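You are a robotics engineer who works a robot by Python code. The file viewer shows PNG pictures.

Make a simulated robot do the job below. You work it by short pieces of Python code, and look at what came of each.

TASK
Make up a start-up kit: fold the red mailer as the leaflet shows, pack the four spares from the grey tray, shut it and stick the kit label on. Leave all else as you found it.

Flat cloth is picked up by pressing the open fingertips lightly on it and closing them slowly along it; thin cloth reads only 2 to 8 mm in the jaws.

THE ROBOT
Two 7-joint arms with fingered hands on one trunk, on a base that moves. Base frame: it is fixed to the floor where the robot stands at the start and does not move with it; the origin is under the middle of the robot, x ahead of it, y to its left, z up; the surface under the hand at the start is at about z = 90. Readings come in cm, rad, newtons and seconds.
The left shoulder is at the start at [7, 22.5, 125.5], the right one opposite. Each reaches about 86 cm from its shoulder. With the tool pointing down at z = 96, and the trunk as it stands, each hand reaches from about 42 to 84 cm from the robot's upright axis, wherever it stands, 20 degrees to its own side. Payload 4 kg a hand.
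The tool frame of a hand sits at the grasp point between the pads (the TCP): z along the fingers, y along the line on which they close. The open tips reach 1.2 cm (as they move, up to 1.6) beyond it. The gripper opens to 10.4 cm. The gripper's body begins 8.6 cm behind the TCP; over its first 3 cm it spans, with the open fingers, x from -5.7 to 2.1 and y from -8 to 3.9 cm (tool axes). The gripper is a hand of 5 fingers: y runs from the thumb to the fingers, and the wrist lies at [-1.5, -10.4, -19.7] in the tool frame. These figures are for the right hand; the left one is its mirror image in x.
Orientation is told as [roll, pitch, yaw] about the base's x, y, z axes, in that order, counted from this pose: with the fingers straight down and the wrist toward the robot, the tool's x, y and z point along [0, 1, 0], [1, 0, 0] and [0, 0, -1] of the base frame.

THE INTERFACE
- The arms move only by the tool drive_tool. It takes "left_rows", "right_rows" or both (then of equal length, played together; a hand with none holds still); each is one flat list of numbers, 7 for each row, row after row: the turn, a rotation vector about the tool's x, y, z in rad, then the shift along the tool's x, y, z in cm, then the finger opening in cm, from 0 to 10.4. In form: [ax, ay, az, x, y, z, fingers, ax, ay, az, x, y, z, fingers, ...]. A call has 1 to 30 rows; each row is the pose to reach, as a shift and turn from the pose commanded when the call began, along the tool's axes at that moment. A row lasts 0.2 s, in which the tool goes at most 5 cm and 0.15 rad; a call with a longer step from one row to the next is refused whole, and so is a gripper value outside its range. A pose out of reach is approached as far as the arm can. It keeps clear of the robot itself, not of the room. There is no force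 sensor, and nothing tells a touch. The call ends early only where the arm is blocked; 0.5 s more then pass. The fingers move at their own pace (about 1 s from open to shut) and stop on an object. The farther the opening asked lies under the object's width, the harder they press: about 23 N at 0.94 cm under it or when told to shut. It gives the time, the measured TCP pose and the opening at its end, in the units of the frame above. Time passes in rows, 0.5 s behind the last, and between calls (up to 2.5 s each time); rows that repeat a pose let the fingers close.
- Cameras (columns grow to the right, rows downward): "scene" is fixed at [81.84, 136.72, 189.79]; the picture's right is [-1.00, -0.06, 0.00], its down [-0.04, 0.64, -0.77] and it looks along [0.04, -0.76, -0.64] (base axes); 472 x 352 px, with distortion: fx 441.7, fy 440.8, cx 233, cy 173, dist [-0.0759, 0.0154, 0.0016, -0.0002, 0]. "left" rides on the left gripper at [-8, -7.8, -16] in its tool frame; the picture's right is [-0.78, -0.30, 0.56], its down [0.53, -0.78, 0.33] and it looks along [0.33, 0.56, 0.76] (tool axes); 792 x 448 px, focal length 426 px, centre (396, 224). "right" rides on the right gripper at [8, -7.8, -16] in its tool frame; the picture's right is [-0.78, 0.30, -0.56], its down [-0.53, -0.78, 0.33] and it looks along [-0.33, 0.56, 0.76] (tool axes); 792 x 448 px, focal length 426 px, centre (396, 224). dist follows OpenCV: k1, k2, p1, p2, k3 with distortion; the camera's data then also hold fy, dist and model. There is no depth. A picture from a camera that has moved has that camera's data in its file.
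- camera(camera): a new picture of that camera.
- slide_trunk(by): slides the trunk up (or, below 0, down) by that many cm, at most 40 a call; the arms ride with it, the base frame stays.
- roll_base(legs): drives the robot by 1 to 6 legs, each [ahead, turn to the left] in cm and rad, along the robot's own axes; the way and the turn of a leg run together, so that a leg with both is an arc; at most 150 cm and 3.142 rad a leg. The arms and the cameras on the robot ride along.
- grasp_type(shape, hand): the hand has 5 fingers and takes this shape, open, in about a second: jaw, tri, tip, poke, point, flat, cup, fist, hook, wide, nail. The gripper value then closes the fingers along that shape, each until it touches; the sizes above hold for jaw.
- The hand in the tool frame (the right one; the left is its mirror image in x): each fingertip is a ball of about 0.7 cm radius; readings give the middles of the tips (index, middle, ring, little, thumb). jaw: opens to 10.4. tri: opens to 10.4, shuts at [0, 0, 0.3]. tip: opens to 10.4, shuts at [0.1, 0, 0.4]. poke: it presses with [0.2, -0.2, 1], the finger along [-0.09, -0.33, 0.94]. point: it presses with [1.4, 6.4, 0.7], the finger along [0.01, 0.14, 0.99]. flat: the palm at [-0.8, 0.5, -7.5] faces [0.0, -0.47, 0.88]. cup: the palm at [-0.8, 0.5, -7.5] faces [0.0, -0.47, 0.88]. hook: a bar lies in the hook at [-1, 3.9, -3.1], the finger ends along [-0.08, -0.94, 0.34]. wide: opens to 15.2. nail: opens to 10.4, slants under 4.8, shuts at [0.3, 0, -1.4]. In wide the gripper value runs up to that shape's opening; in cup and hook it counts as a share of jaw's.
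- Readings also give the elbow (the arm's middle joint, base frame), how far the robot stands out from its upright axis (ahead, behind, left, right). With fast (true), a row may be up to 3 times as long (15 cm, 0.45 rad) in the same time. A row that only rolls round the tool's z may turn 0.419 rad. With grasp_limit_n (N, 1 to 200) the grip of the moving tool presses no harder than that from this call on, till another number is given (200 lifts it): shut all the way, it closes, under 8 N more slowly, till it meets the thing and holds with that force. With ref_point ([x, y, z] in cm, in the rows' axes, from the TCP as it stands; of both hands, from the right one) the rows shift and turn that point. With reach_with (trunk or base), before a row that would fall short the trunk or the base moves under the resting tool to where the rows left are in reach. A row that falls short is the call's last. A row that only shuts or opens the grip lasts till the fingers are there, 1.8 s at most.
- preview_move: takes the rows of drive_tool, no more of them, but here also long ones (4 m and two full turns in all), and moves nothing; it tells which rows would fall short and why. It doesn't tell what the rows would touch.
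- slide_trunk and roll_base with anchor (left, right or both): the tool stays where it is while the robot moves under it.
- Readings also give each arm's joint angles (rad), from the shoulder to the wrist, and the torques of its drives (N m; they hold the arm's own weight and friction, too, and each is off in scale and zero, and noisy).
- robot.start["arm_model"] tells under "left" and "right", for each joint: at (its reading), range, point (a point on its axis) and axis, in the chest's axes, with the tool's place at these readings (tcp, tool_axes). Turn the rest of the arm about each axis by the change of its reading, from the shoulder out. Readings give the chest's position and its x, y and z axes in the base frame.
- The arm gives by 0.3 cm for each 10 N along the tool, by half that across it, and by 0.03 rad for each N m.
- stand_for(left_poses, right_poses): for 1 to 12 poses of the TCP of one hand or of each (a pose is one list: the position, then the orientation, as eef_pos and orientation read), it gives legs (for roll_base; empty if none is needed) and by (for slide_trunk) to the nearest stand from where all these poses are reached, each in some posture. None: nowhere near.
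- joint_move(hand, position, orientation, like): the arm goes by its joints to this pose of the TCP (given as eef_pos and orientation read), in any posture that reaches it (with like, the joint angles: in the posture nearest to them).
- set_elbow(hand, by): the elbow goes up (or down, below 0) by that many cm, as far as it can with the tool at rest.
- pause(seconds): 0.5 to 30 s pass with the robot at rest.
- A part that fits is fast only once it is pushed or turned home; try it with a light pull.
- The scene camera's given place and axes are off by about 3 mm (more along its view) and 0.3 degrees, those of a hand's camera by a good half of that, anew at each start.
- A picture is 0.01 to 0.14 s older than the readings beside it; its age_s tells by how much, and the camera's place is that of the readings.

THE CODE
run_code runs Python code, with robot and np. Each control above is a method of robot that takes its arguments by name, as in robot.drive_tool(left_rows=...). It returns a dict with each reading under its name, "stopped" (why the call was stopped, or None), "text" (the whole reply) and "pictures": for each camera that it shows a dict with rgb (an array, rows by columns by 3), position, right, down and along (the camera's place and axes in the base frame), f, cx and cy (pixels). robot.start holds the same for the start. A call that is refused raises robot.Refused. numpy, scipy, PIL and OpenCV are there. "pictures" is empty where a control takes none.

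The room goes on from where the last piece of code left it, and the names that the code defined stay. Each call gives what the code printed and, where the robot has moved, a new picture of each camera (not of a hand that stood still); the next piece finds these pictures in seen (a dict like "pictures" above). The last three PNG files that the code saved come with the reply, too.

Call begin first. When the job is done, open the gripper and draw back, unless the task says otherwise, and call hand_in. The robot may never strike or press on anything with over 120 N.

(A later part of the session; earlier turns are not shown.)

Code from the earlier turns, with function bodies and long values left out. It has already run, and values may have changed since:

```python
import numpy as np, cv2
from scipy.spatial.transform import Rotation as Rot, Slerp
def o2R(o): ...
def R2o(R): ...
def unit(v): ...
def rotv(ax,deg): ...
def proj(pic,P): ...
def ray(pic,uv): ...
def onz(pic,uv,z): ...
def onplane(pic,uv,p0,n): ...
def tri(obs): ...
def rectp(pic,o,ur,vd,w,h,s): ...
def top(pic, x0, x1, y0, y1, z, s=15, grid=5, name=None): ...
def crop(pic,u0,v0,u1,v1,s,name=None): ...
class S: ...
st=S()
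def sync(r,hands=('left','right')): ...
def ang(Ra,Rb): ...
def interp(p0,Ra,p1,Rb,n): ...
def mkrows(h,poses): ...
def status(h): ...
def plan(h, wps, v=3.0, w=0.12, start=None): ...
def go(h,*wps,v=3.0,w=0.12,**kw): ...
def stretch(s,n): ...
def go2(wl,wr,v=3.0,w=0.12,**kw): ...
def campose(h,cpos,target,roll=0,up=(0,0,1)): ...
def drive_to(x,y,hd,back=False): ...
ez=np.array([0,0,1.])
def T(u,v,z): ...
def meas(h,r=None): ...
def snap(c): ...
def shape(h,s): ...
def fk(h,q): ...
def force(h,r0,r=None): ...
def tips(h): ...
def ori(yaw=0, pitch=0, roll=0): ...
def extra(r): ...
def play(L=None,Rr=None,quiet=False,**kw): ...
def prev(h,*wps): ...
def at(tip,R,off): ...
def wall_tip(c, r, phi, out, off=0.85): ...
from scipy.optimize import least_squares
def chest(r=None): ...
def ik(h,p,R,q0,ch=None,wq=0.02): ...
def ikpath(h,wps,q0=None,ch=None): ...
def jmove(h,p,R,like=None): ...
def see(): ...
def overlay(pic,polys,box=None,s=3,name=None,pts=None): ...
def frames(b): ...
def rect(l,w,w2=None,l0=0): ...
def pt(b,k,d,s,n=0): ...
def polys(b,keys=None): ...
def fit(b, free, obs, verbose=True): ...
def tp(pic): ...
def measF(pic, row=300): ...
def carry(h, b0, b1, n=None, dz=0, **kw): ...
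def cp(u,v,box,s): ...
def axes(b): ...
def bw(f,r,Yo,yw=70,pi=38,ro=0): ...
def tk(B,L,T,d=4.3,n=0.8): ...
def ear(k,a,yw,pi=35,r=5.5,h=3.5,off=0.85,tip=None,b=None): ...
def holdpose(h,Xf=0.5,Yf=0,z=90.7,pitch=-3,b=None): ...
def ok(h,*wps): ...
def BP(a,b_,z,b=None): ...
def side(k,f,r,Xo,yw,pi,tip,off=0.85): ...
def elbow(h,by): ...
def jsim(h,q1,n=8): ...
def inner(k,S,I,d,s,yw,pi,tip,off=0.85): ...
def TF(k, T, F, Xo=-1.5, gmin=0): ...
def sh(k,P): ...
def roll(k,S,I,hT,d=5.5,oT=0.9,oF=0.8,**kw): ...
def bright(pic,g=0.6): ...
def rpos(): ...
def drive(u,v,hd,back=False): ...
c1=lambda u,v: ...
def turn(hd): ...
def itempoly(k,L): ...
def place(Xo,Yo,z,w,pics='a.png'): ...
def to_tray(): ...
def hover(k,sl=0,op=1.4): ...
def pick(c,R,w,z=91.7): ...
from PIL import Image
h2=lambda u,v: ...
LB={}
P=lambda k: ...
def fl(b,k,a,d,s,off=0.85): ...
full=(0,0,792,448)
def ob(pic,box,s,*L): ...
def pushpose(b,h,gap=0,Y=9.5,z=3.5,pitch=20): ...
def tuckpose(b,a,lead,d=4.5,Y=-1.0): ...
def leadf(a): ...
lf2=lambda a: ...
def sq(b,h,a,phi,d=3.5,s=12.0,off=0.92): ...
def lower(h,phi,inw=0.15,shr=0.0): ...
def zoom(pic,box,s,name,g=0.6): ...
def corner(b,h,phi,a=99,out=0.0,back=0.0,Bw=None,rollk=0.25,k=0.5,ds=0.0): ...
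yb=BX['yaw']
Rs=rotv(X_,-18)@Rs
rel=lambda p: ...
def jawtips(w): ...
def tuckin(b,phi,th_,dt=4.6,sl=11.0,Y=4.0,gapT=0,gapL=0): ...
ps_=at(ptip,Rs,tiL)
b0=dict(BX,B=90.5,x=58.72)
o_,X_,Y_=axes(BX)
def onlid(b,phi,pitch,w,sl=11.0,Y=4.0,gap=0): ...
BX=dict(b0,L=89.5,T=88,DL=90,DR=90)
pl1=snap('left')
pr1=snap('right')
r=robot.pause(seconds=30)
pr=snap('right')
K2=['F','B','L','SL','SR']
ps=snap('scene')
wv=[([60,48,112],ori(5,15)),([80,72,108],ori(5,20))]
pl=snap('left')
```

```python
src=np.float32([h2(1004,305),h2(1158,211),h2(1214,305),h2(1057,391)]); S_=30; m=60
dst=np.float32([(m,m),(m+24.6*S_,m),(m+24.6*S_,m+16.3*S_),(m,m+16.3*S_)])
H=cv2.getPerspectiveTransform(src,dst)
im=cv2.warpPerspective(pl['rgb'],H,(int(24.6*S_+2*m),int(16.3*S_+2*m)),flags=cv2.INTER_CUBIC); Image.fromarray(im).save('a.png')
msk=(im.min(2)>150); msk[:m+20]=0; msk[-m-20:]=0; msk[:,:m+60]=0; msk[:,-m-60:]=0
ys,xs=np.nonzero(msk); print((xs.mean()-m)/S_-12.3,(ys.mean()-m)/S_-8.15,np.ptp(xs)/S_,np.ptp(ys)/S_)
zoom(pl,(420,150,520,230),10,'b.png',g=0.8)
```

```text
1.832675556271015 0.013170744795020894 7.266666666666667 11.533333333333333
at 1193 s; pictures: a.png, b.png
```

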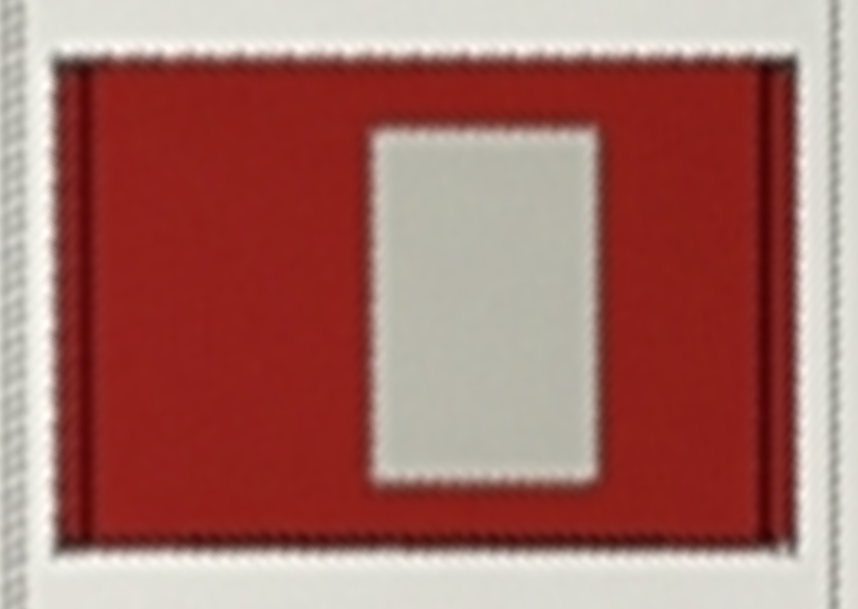

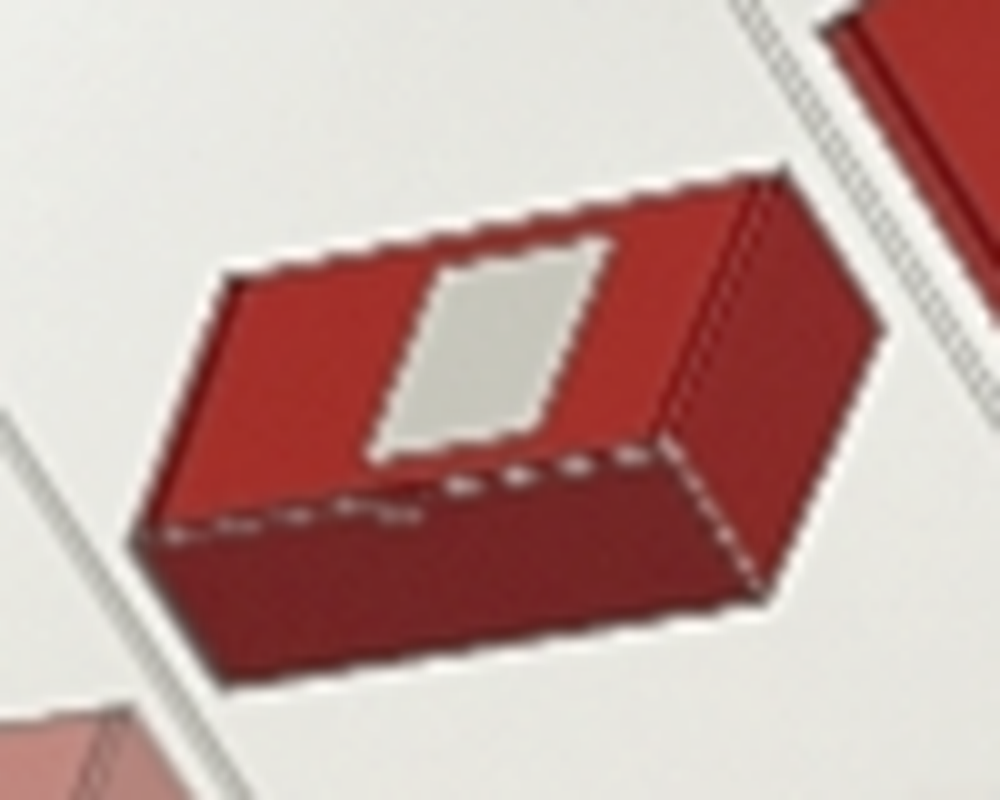

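```python
nearC=(LB['nearL'][0]+LB['nearR'][0])/2; lyaw=6.0
Lx=rotv([0,0,1],lyaw)@[1,0,0]; Ly=rotv([0,0,1],lyaw)@[0,1,0]
Rg=ori(lyaw,62); PC=np.array([0,0.1,0.28])
gp=at(nearC+Lx*1.15-Ly*0.3,Rg,PC); print(np.round(gp,2))
w_=[([62,68,112],ori(5,35)),(gp-Lx*7+ez*4,Rg),(gp-Lx*5,Rg),(gp,Rg),(gp+ez*8,Rg)]
print(prev('left',*w_)); q=ikpath('left',w_)
Rq=ori(yb,52); w2=[([52,40,110],ori(0,55)),(BP(-4.6,-2.1,107),Rq),(BP(-4.6,-2.1,100.5),Rq)]
print(prev('left',*w_[-2:],*w2)); ikpath('left',w2,q0=q); print(rpos(),st.last['chest position'])
```

```text
[54.5  65.96 98.07]
every row is in reach
[ 0.44  1.75 -1.    1.87  2.55  0.42 -0.82] 0.01 0.0 elbow [ 16.  73. 139.]
[-0.02  1.51 -1.28  1.83  1.78  1.52 -0.36] 0.0 0.0 elbow [ 18.  73. 131.]
[-0.09  1.37 -1.14  1.67  1.73  1.44 -0.34] 0.0 0.0 elbow [ 17.  72. 127.]
[-0.04  1.32 -1.03  1.58  1.72  1.28 -0.33] 0.0 0.0 elbow [ 18.  71. 125.]
[-0.04  1.56 -1.03  1.84  1.86  1.3  -0.38] 0.0 0.0 elbow [ 18.  73. 133.]
every row is in reach
[ 0.1   1.18 -1.01  2.39  2.1   1.27 -1.34] 0.01 0.0 elbow [ 20.  70. 121.]
[ 0.29  0.1  -1.16  1.86  1.99  1.3  -1.89] 0.0 0.0 elbow [ 24.  41. 103.]
[ 0.22  0.1  -1.15  1.69  1.87  1.22 -1.7 ] 0.0 0.0 elbow [ 22.  41. 103.]
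[ 5.1392714  18.33788127 -5.50372025] [10.32, 16.13, 134.84]
at 1193 s; pictures: scene
```

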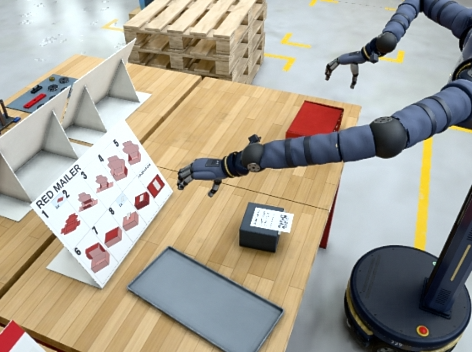

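```python
print(st.last['left_joint angles'])
go('left',(w_[0][0],w_[0][1],3.2),v=2); print(st.last['left_joint angles'])
ok('left',*w_[1:]); go('left',w_[1],w_[2],v=1.5); print(st.last['left_joint angles'])
def labelpoly(c,yaw,z=None):
    Q=rotv([0,0,1],yaw); return [np.array(c)+Q@[a,b_,0] for a,b_ in ((-5.75,3.75),(5.75,3.75),(5.75,-3.75),(-5.75,-3.75),(-5.75,3.75))]
Lc=np.mean([LB[k][0] for k in ('nearL','nearR','farL','farR')],0)
pl=snap('left'); overlay(pl,[labelpoly(Lc,lyaw)],None,1.5,'a.png',pts=np.vstack([tips('left'),gp]))
```

```text
[1.475, 1.061, -1.878, 0.862, 1.948, -0.258, -0.169]
left pos [ 62.07  68.06 112.12] err [0.07 0.06 0.12] rot 0.004 w 3.00
[1.197, 1.719, -1.648, 1.871, -0.396, -0.347, 2.009]
left pos [49.41 65.45 98.02] err [-0.11  0.01 -0.05] rot 0.003 w 3.21
[0.775, 1.377, -2.142, 1.684, -1.264, -1.606, 2.834]
at 1199 s; pictures: scene, left, a.png
```

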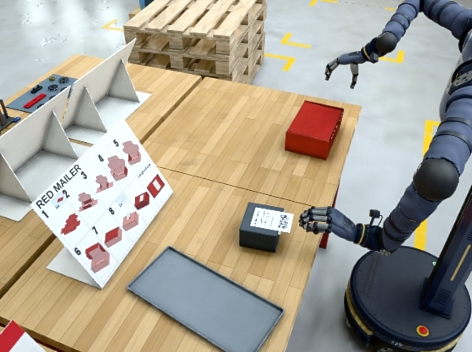

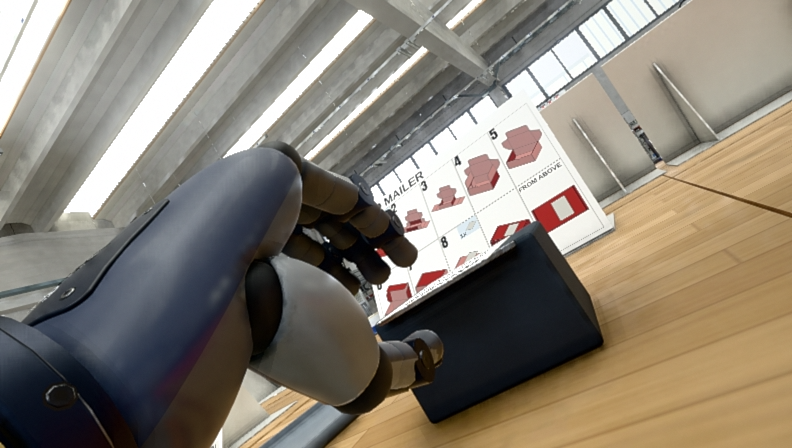

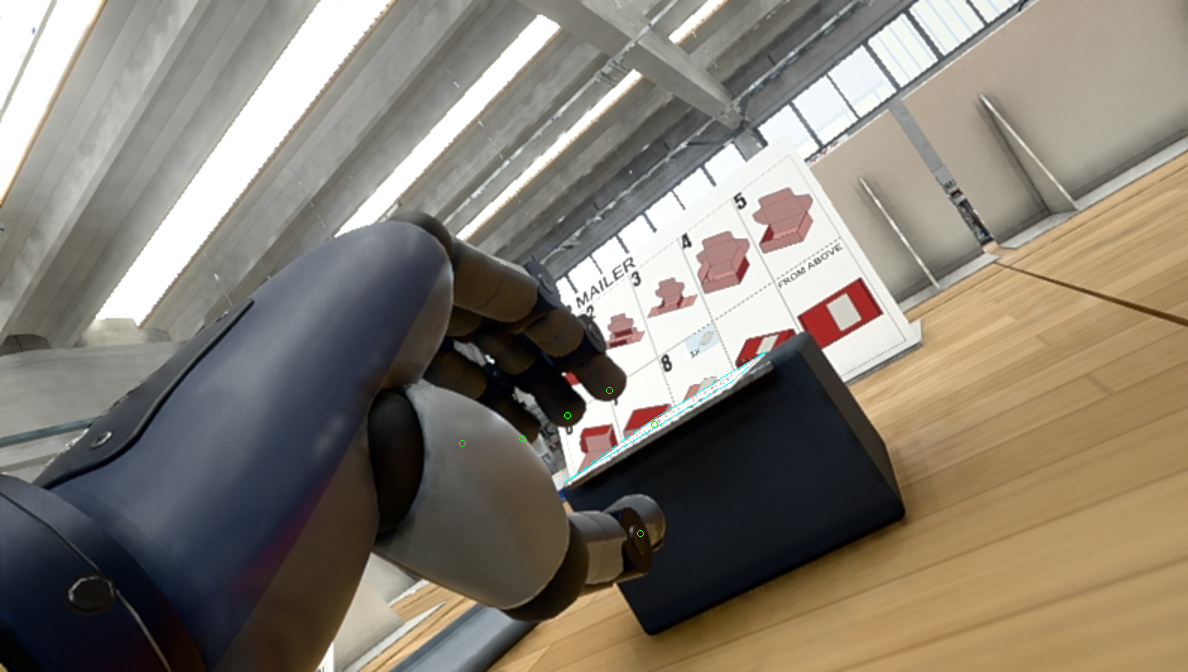

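```python
print(prev('left',(gp,Rg),(gp+ez*8,Rg),*w2))
go('left',(gp+ez*0.1,Rg),v=0.8)
pl0=snap('left')
go('left',(gp+ez*0.15,Rg,1.6,3),(gp+ez*0.25,Rg,0.6,3),(gp+ez*0.3,Rg,0,4),grasp_limit_n=12); print(st.last['left_fingertips'])
pl=snap('left'); overlay(pl0,[labelpoly(Lc,lyaw)],(300,150,650,400),3,'a.png',pts=np.vstack([gp])); overlay(pl,[labelpoly(Lc,lyaw)],(300,150,650,400),3,'b.png',pts=tips('left')); zoom(snap('scene'),(225,180,345,270),8,'c.png',g=1)
```

```text
every row is in reach
left pos [54.59 66.03 98.18] err [0.1  0.07 0.01] rot 0.001 w 3.21
left pos [54.37 65.98 98.39] err [-0.13  0.02  0.02] rot 0.004 w 0.74
[[-0.43, 0.94, 0.25], [1.14, 1.08, 0.27], [2.78, 0.87, 0.12], [4.21, 0.85, -1.28], [-0.06, -0.38, 0.14]]
at 1204 s; pictures: scene, left, a.png, b.png, c.png
```

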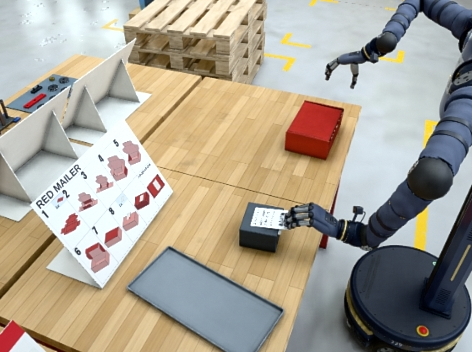

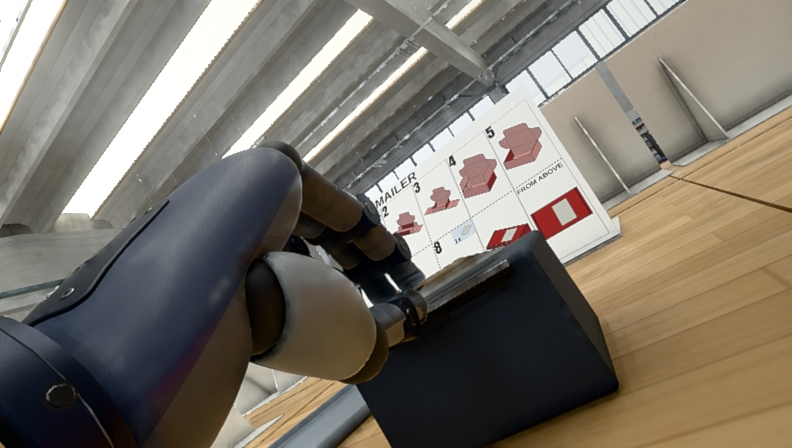

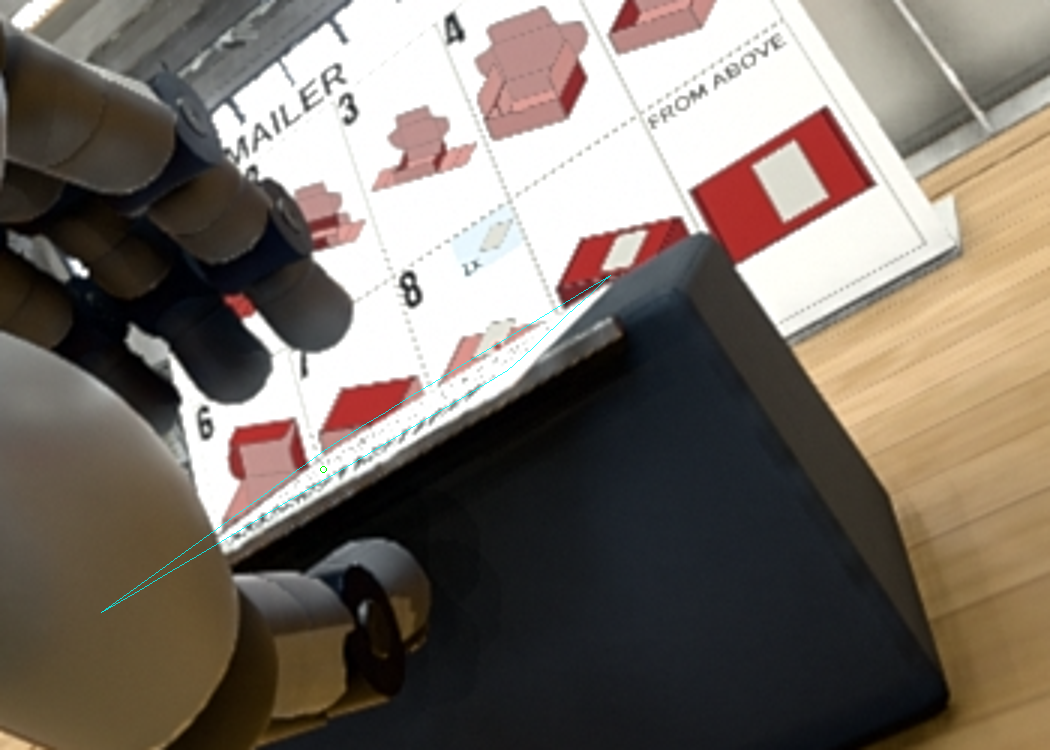

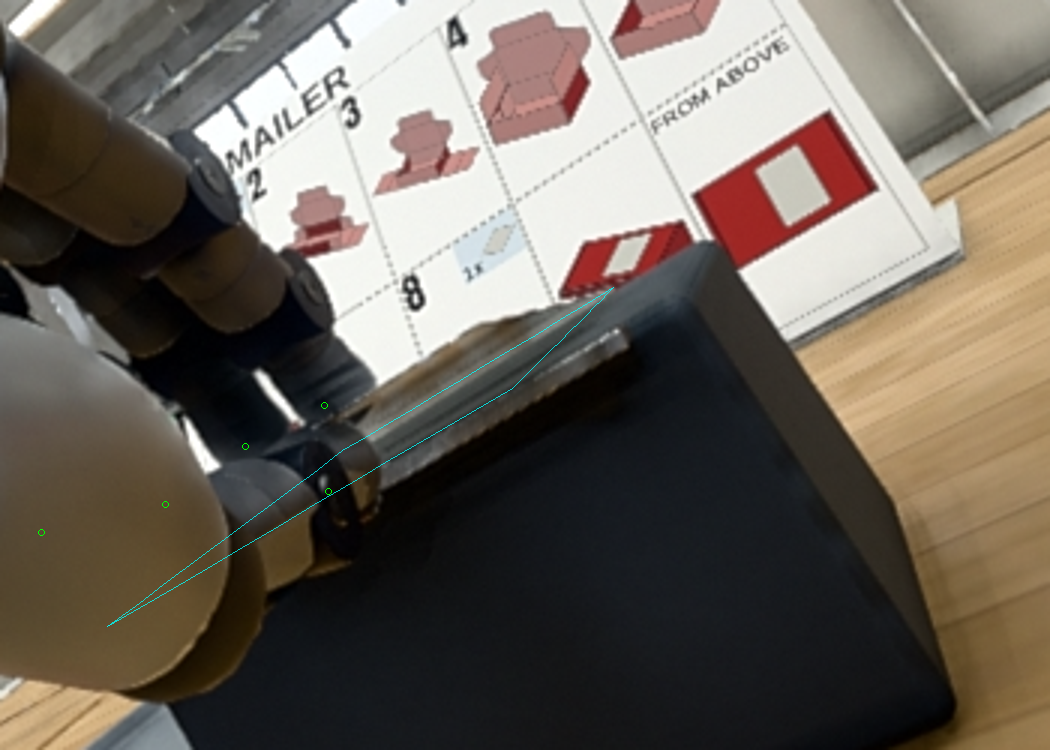

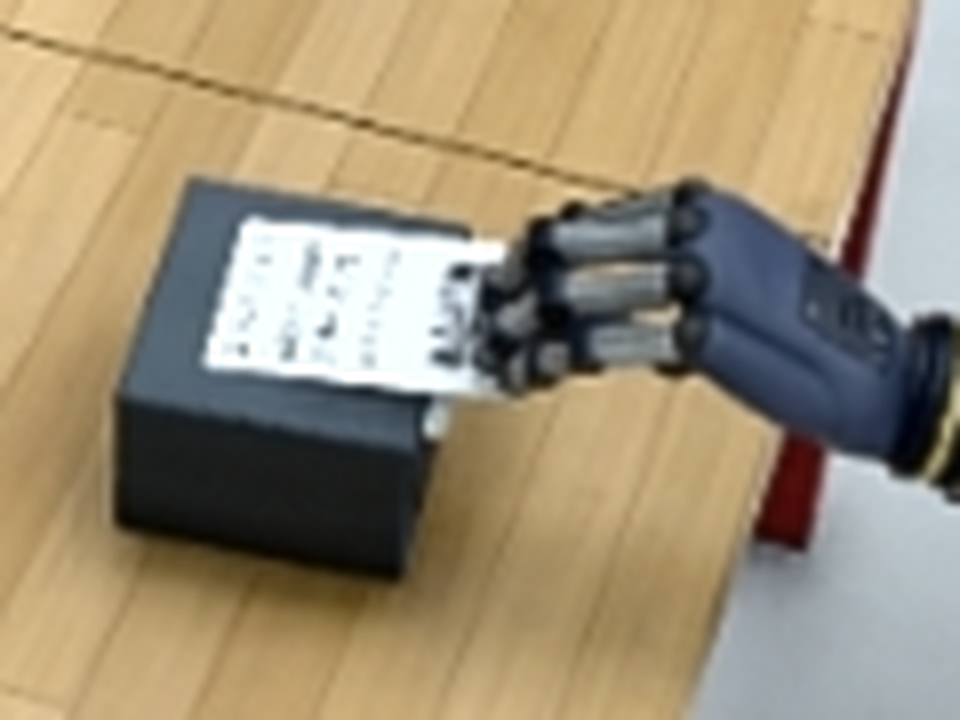

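```python
r0=st.last
go('left',(gp+ez*1.5+Lx*0.1,Rg),(gp+ez*3.2+Lx*0.4,Rg),v=0.3); print(np.round(force('left',r0),1),st.last['left_fingertips'])
pl=snap('left'); overlay(pl,[labelpoly(Lc,lyaw)],(300,150,650,448),3,'b.png',pts=tips('left')); zoom(snap('scene'),(225,180,345,270),8,'c.png',g=1)
```

```text
left pos [ 55.08  66.02 101.4 ] err [0.18 0.01 0.13] rot 0.003 w 0.68
[ 0.6  0.5 -1. ] [[-0.72, 0.77, 0.31], [1.08, 0.94, 0.31], [2.78, 0.87, 0.12], [4.21, 0.85, -1.28], [-0.12, -0.33, 0.07]]
at 1206 s; pictures: scene, left, b.png, c.png
```

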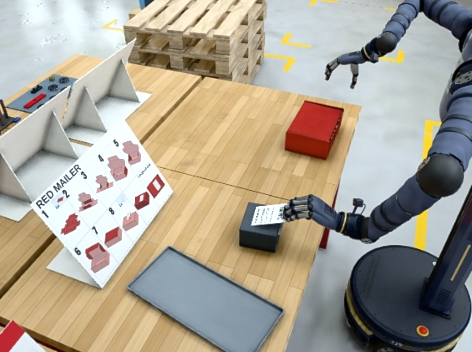

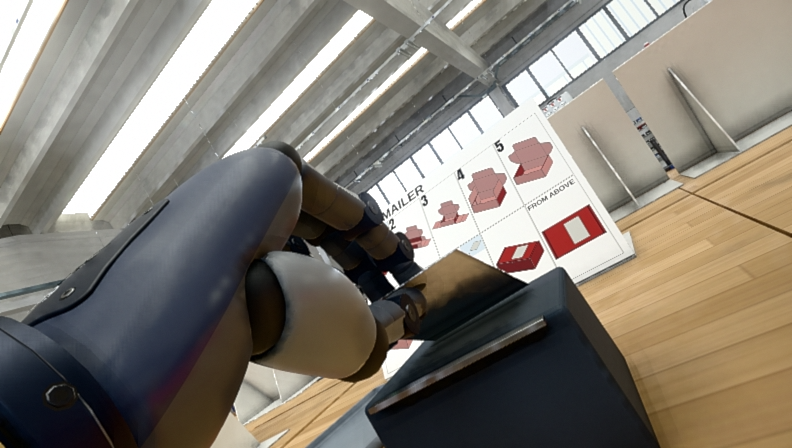

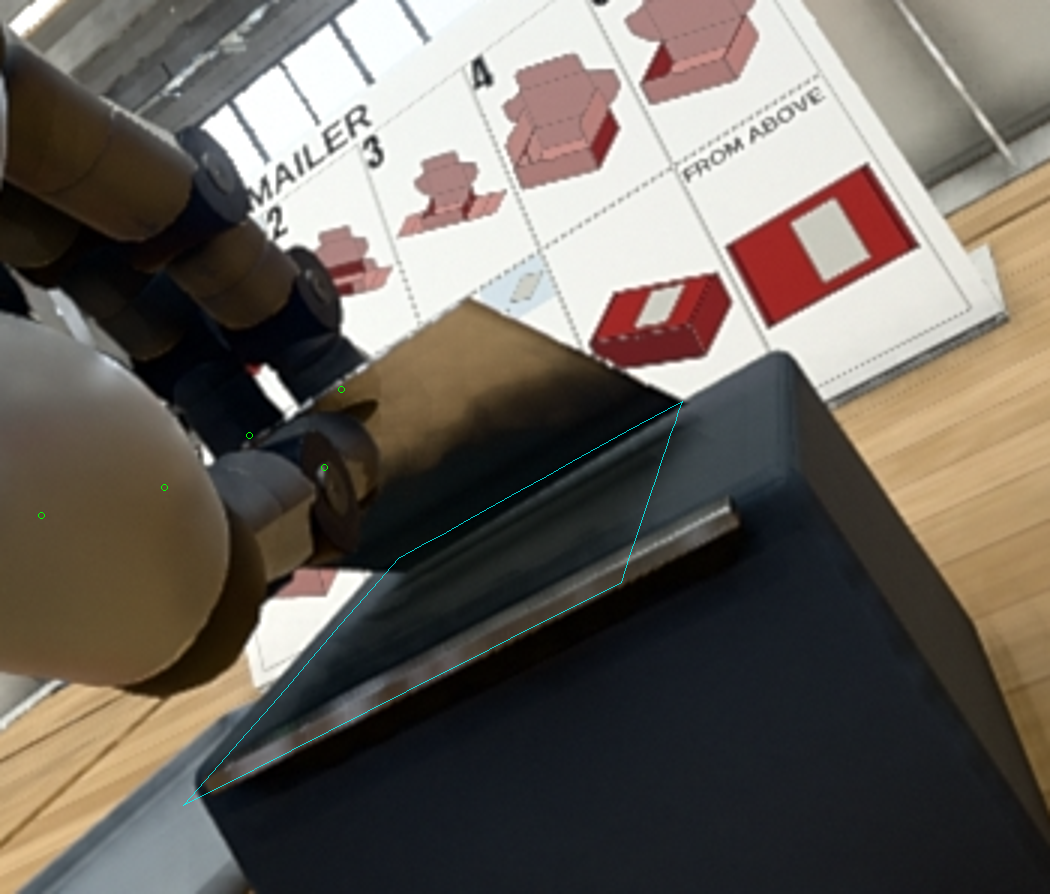

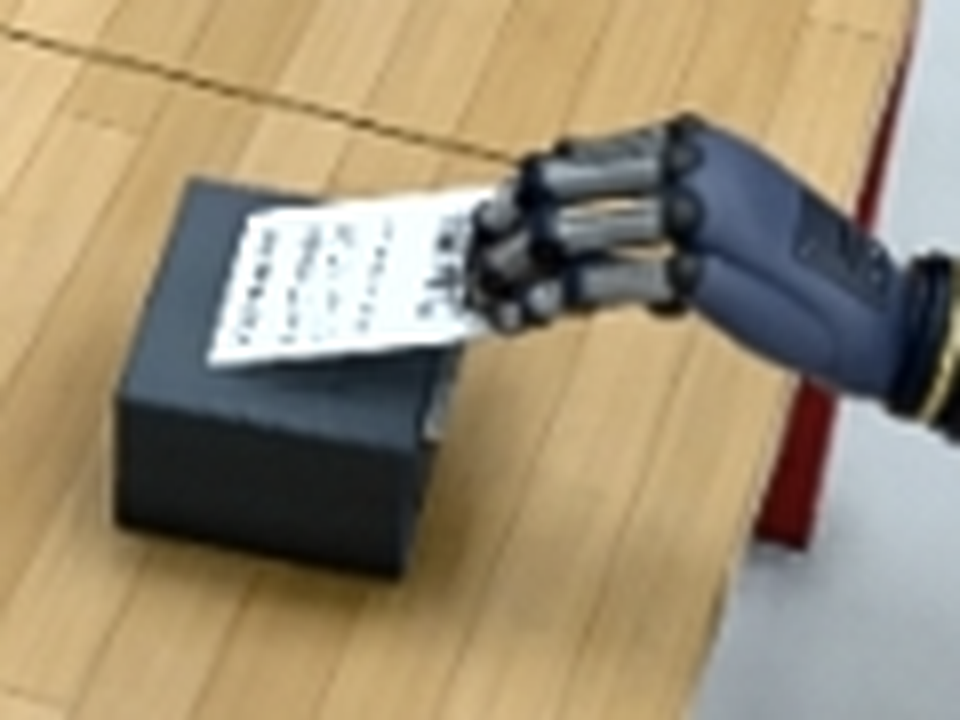

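```python
go('left',(gp+ez*6+Lx*0.6,Rg),(gp+ez*11+Lx*0.6,Rg),v=0.6); print(st.last['left_fingertips'])
r=robot.pause(seconds=1); st.last=r
pl=snap('left'); ps=snap('scene'); zoom(pl,(300,150,650,448),3,'b.png',g=0.8); zoom(ps,(225,160,345,260),8,'c.png',g=1)
```

```text
left pos [ 55.09  66.03 109.18] err [-0.01  0.01  0.11] rot 0.003 w 0.44
[[-0.55, 0.74, 0.37], [1.08, 0.94, 0.31], [2.71, 0.86, 0.08], [4.16, 0.54, -1.22], [-0.08, -0.23, 0.01]]
at 1211 s; pictures: scene, left, b.png, c.png
```

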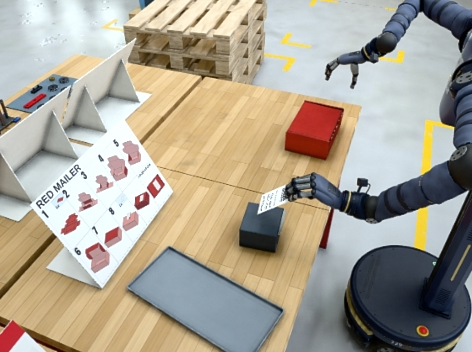

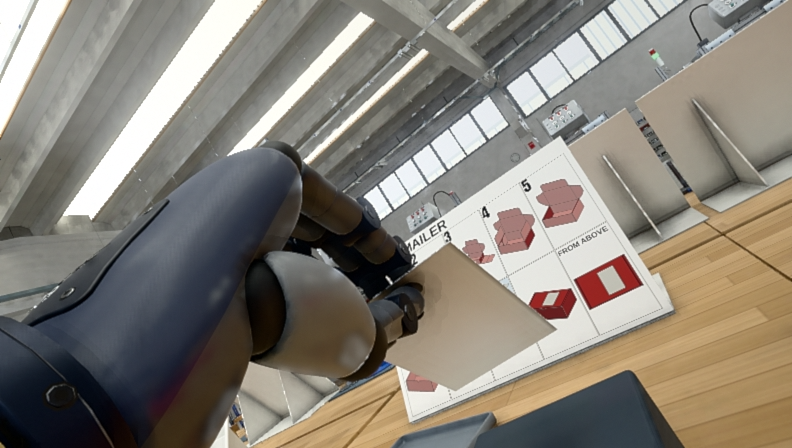

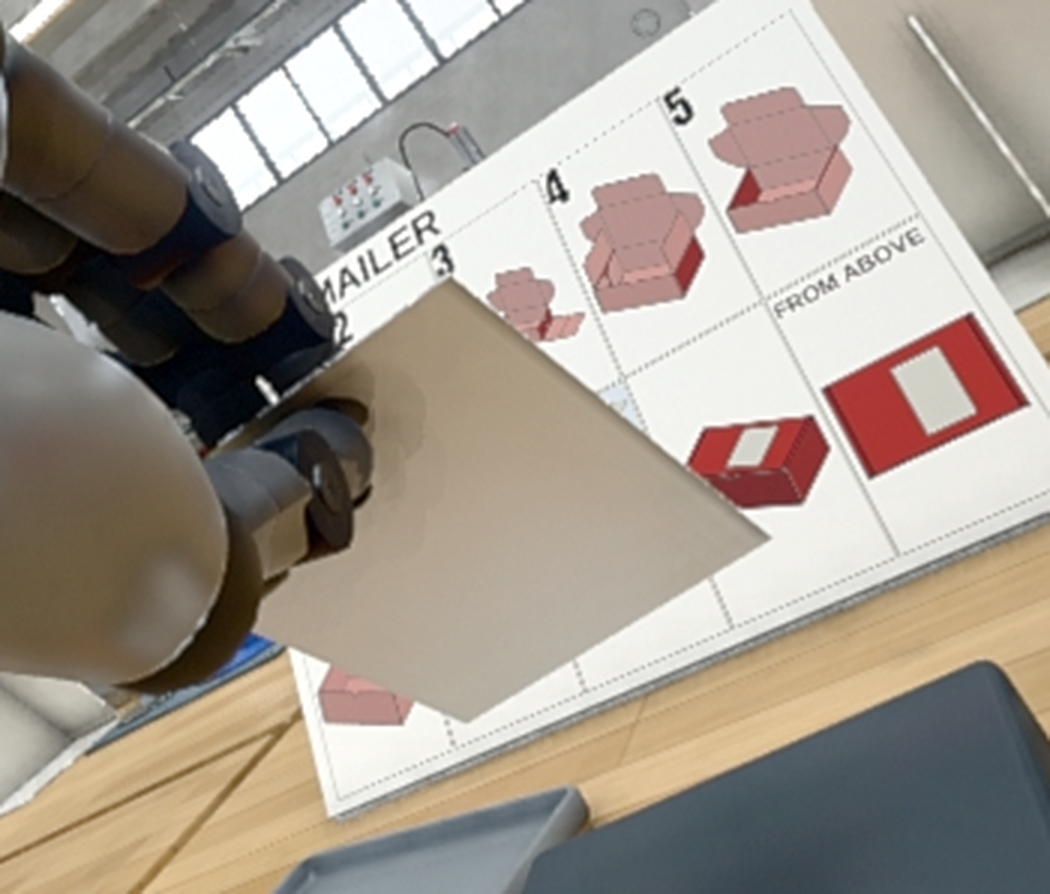

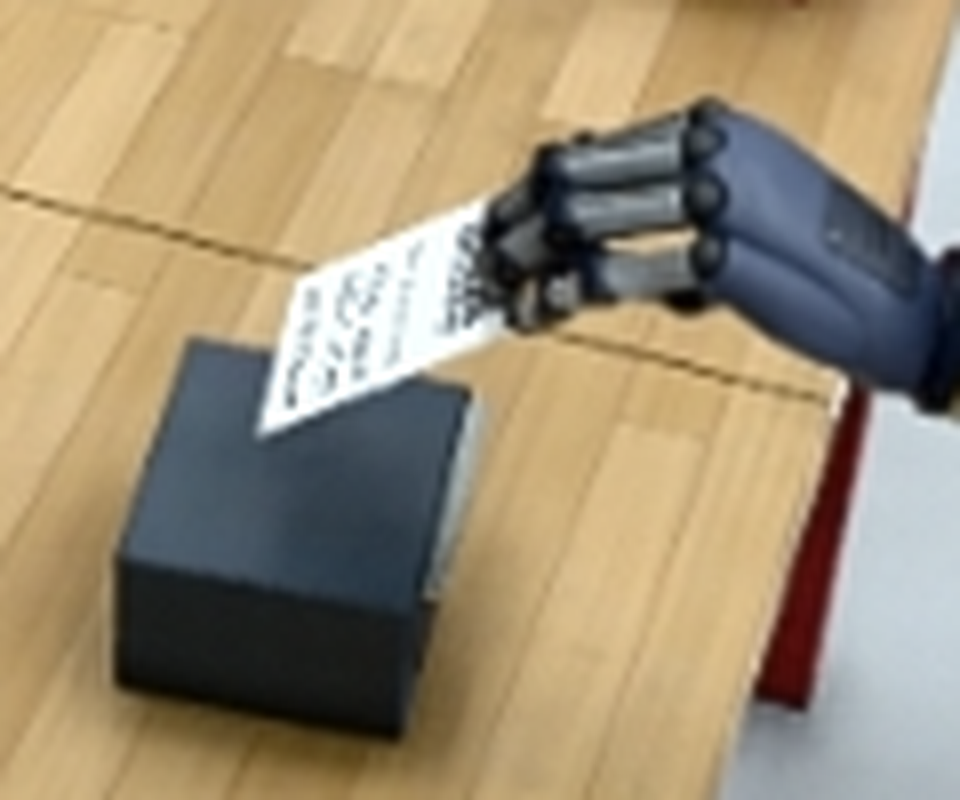

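```python
CN={'nl':(-5.75,3.75),'nr':(-5.75,-3.75),'fl':(5.75,3.75),'fr':(5.75,-3.75)}
def fitlabel(obs,c0,R0l):
    def res(x):
        R=Rot.from_rotvec(x[3:]).as_matrix()@R0l; c=x[:3]; r=[]
        for pic,uv,k in obs:
            if isinstance(k,str): r+=list(proj(pic,c+R@[*CN[k],0])[0]-np.array(uv))
            else:
                p0,p1=[c+R@[*CN[j],0] for j in k]; N=unit(np.cross(p0-pic['position'],p1-pic['position'])); r.append(N@ray(pic,uv)*pic['f'])
        return np.array(r)
    s=least_squares(res,np.r_[c0,0,0,0]); R=Rot.from_rotvec(s.x[3:]).as_matrix()@R0l
    print('res',np.round(s.fun,1),'c',np.round(s.x[:3],2),'ypr',np.round(Rot.from_matrix(R).as_euler('ZYX',degrees=True),1)); return s.x[:3],R
def lpoly(c,R): return [c+R@[*CN[k],0] for k in ('nl','fl','fr','nr','nl')]
bb=(300,150,650,448); bc=(225,160,345,260)
obs=[(pl,cp(450,275,bb,3),'nr'),(pl,cp(770,539,bb,3),'fr'),(pl,cp(466,722,bb,3),'fl'),(pl,cp(262,636,bb,3),('nl','fl')),(pl,cp(340,358,bb,3),('nl','nr')),(ps,cp(256,440,bc,8),'fl'),(ps,cp(299,275,bc,8),'fr')]
pm,Rm=meas('left'); R0l=rotv([0,0,1],6)@rotv([0,1,0],45)
cL,RLb=fitlabel(obs,pm+R0l@[4.6,0,0],R0l)
cT=Rm.T@(cL-pm); RT=Rm.T@RLb; print('in tool',np.round(cT,2),'pinch in label',np.round(RLb.T@(pm+Rm@PC-cL),2))
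Rq=ori(yb,60); w2=[([53,42,111],ori(0,60)),(BP(-3,-2.1,110.5),Rq)]
wr=[(BP(-2,-22,114),ori(yb+45,0),6.0),(BP(4.5,-16,108),ori(yb+85,-5,0))]
ok('left',*w2); ok('right',*[w[:2] for w in wr])
go('right',*wr,v=2); go('left',*w2,v=1.5); print(st.last['left_joint angles'],st.last['left_fingertips'])
pm,Rm=meas('left'); pl=snap('left'); pr=snap('right'); ps=snap('scene')
PP=[lpoly(pm+Rm@cT,Rm@RT),labelpoly(BP(0,-1.85,98.8),yb)]+polys(BX,['L'])
overlay(pl,PP,None,2,'a.png'); overlay(pr,PP,None,2,'b.png')
```

```text
res [ 0.1  0.2  0.2 -0.1 -0.1  0.2 -0.2  0.3 -0.  -1.4 -0.7  0.3] c [ 58.75  66.58 106.46] ypr [ 4.8 39.5 -4.9]
in tool [ 0.13 -0.64  4.52] pinch in label [-4.3  -0.2  -0.14]
right pos [ 62.48  -5.29 108.  ] err [-0.02 -0.05  0.  ] rot 0.003 w 6.13
left pos [ 55.67   8.89 110.61] err [ 0.04 -0.1   0.11] rot 0.005 w 0.33
[0.784, 0.188, -1.604, 1.85, -0.922, -1.705, 1.511] [[-0.55, 0.74, 0.37], [1.07, 0.88, 0.45], [2.69, 0.89, 0.23], [4.16, 0.61, -1.18], [-0.11, -0.22, 0.11]]
at 1223 s; pictures: scene, right, left, a.png, b.png
```

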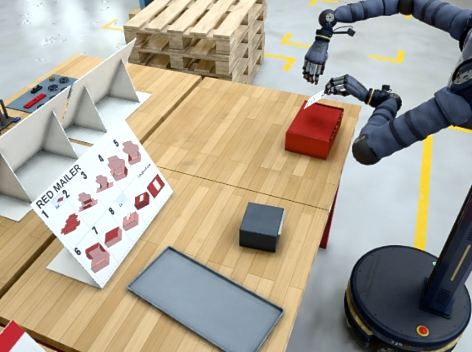

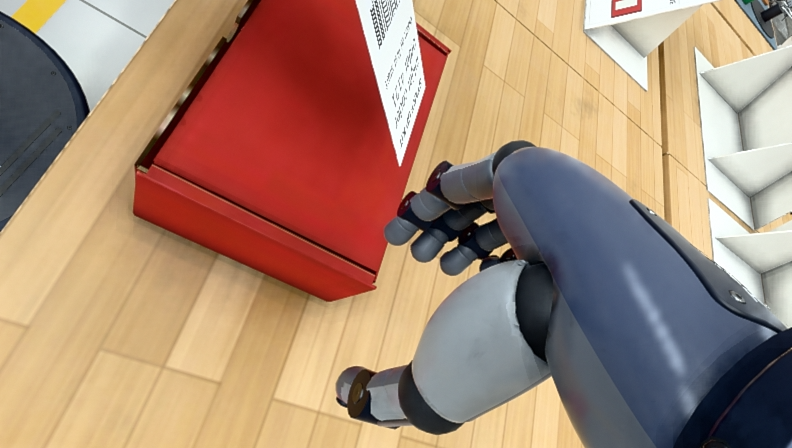

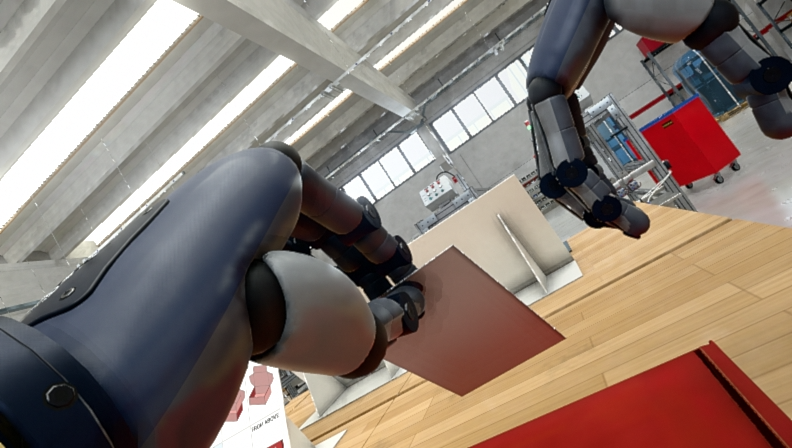

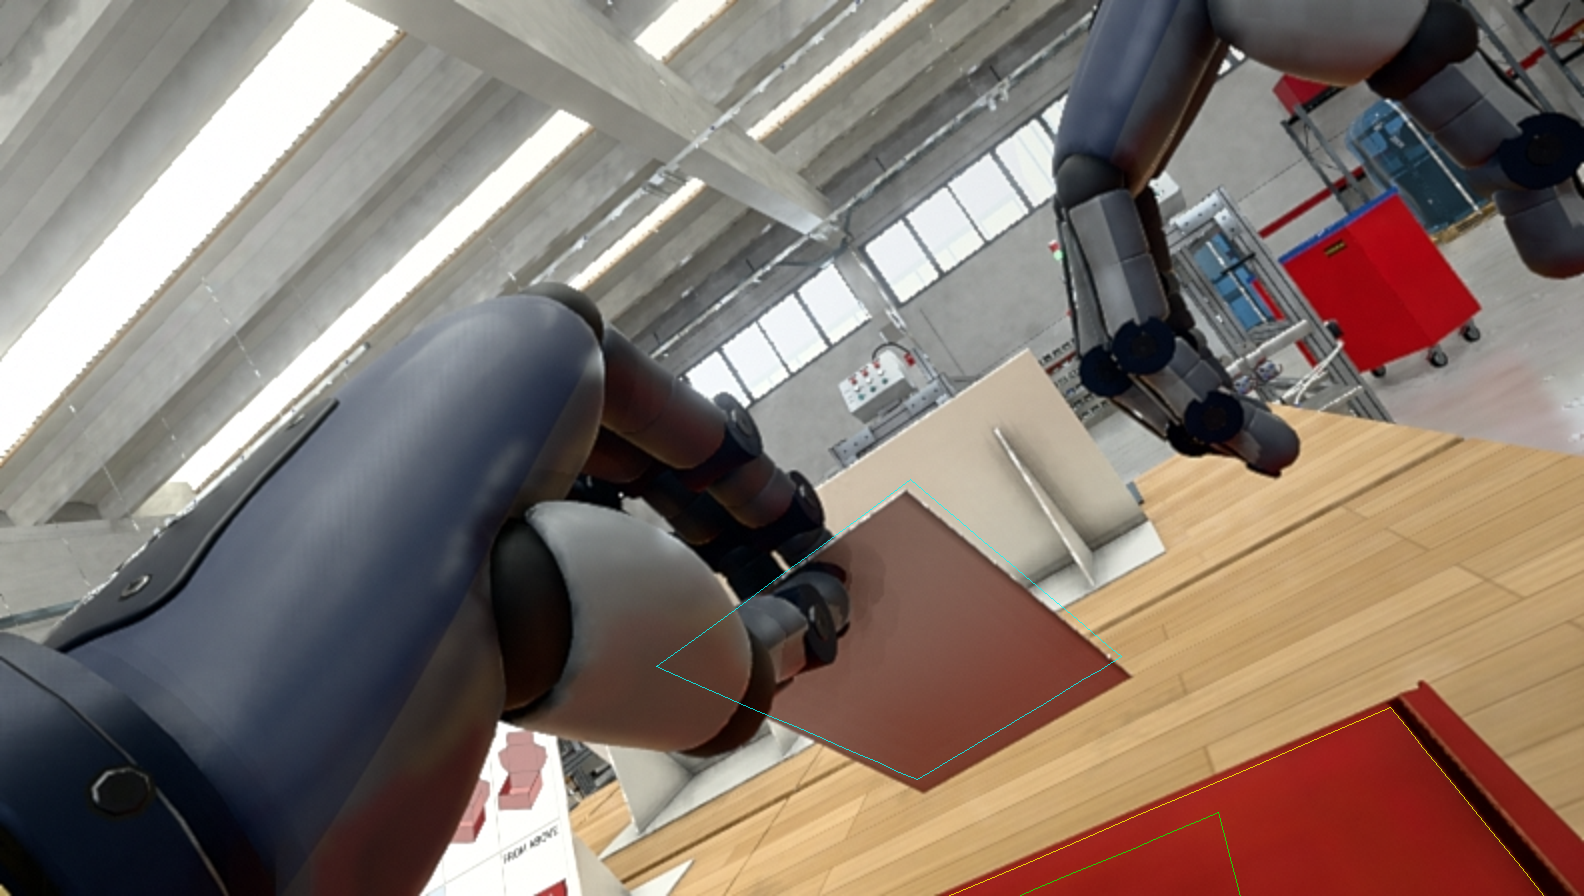

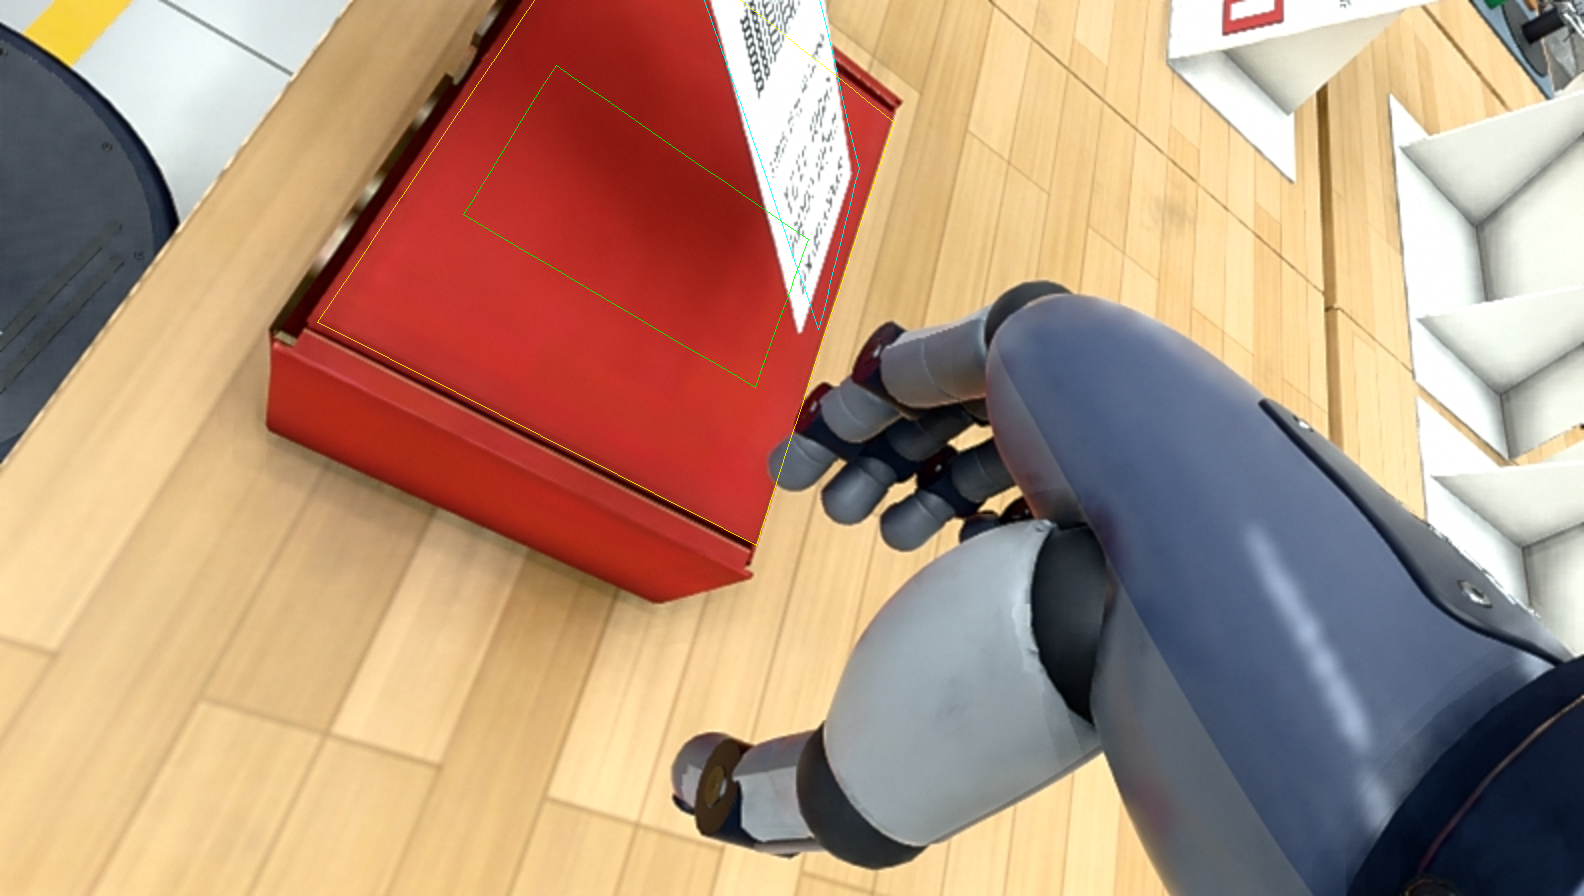

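```python
def lo(pic,s,*L): return [(pic,cp(u,v,full,s),k) for u,v,k in L]
obs=lo(pl,2,(907,491,'nr'),(1131,677,'fr'),(924,792,'fl'),(790,728,('nl','fl')),(800,563,('nl','nr')))+lo(pr,2,(800,333,'fr'),(851,170,'fl'),(704,0,('nr','fr')),(820,0,('nl','fl')))
cL,RLb=fitlabel(obs,pm+Rm@cT,Rm@RT)
cT=Rm.T@(cL-pm); RT=Rm.T@RLb; print('pinch in label',np.round(RLb.T@(pm+Rm@PC-cL),2))
ZL=98.78; FARX=5.75
def labelhand(incl,gap):
    Rl_=rotv([0,0,1],yb)@rotv([0,1,0],incl); c=BP(FARX,-1.85,ZL+gap)-Rl_@[5.75,0,0]; R=Rl_@RT.T; return c-R@cT,R
p_,R_=labelhand(42,1.0); print(np.round(p_,1),np.round(R_,2)); ok('left',(p_,R_))
go('left',(p_,R_),v=0.8)
go('right',(BP(4.5,-13,110),ori(yb+85,5,0)),v=1.5)
pm,Rm=meas('left'); pl=snap('left'); pr=snap('right')
PP=[lpoly(pm+Rm@cT,Rm@RT),labelpoly(BP(0,-1.85,ZL),yb)]+polys(BX,['L'])
overlay(pl,PP,None,2,'a.png'); overlay(pr,PP,None,2,'b.png')
```

```text
res [ 0.  -0.7  0.7  0.1 -0.5 -0.2 -0.4 -0.6  0.3 -1.5  0.   1.1 -0.   0.2] c [ 59.22   8.97 107.54] ypr [-5.  44.3 -3.5]
pinch in label [-4.42 -0.38 -0.13]
[ 56.4   8.8 106.5] [[ 0.04  0.46  0.89]
 [ 1.   -0.06 -0.01]
 [ 0.04  0.89 -0.46]]
left pos [ 56.36   8.85 106.57] err [-0.07  0.04  0.04] rot 0.002 w 0.33
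right pos [ 62.54  -2.34 110.08] err [-0.09 -0.09  0.08] rot 0.002 w 6.13
at 1226 s; pictures: scene, right, left, a.png, b.png
```

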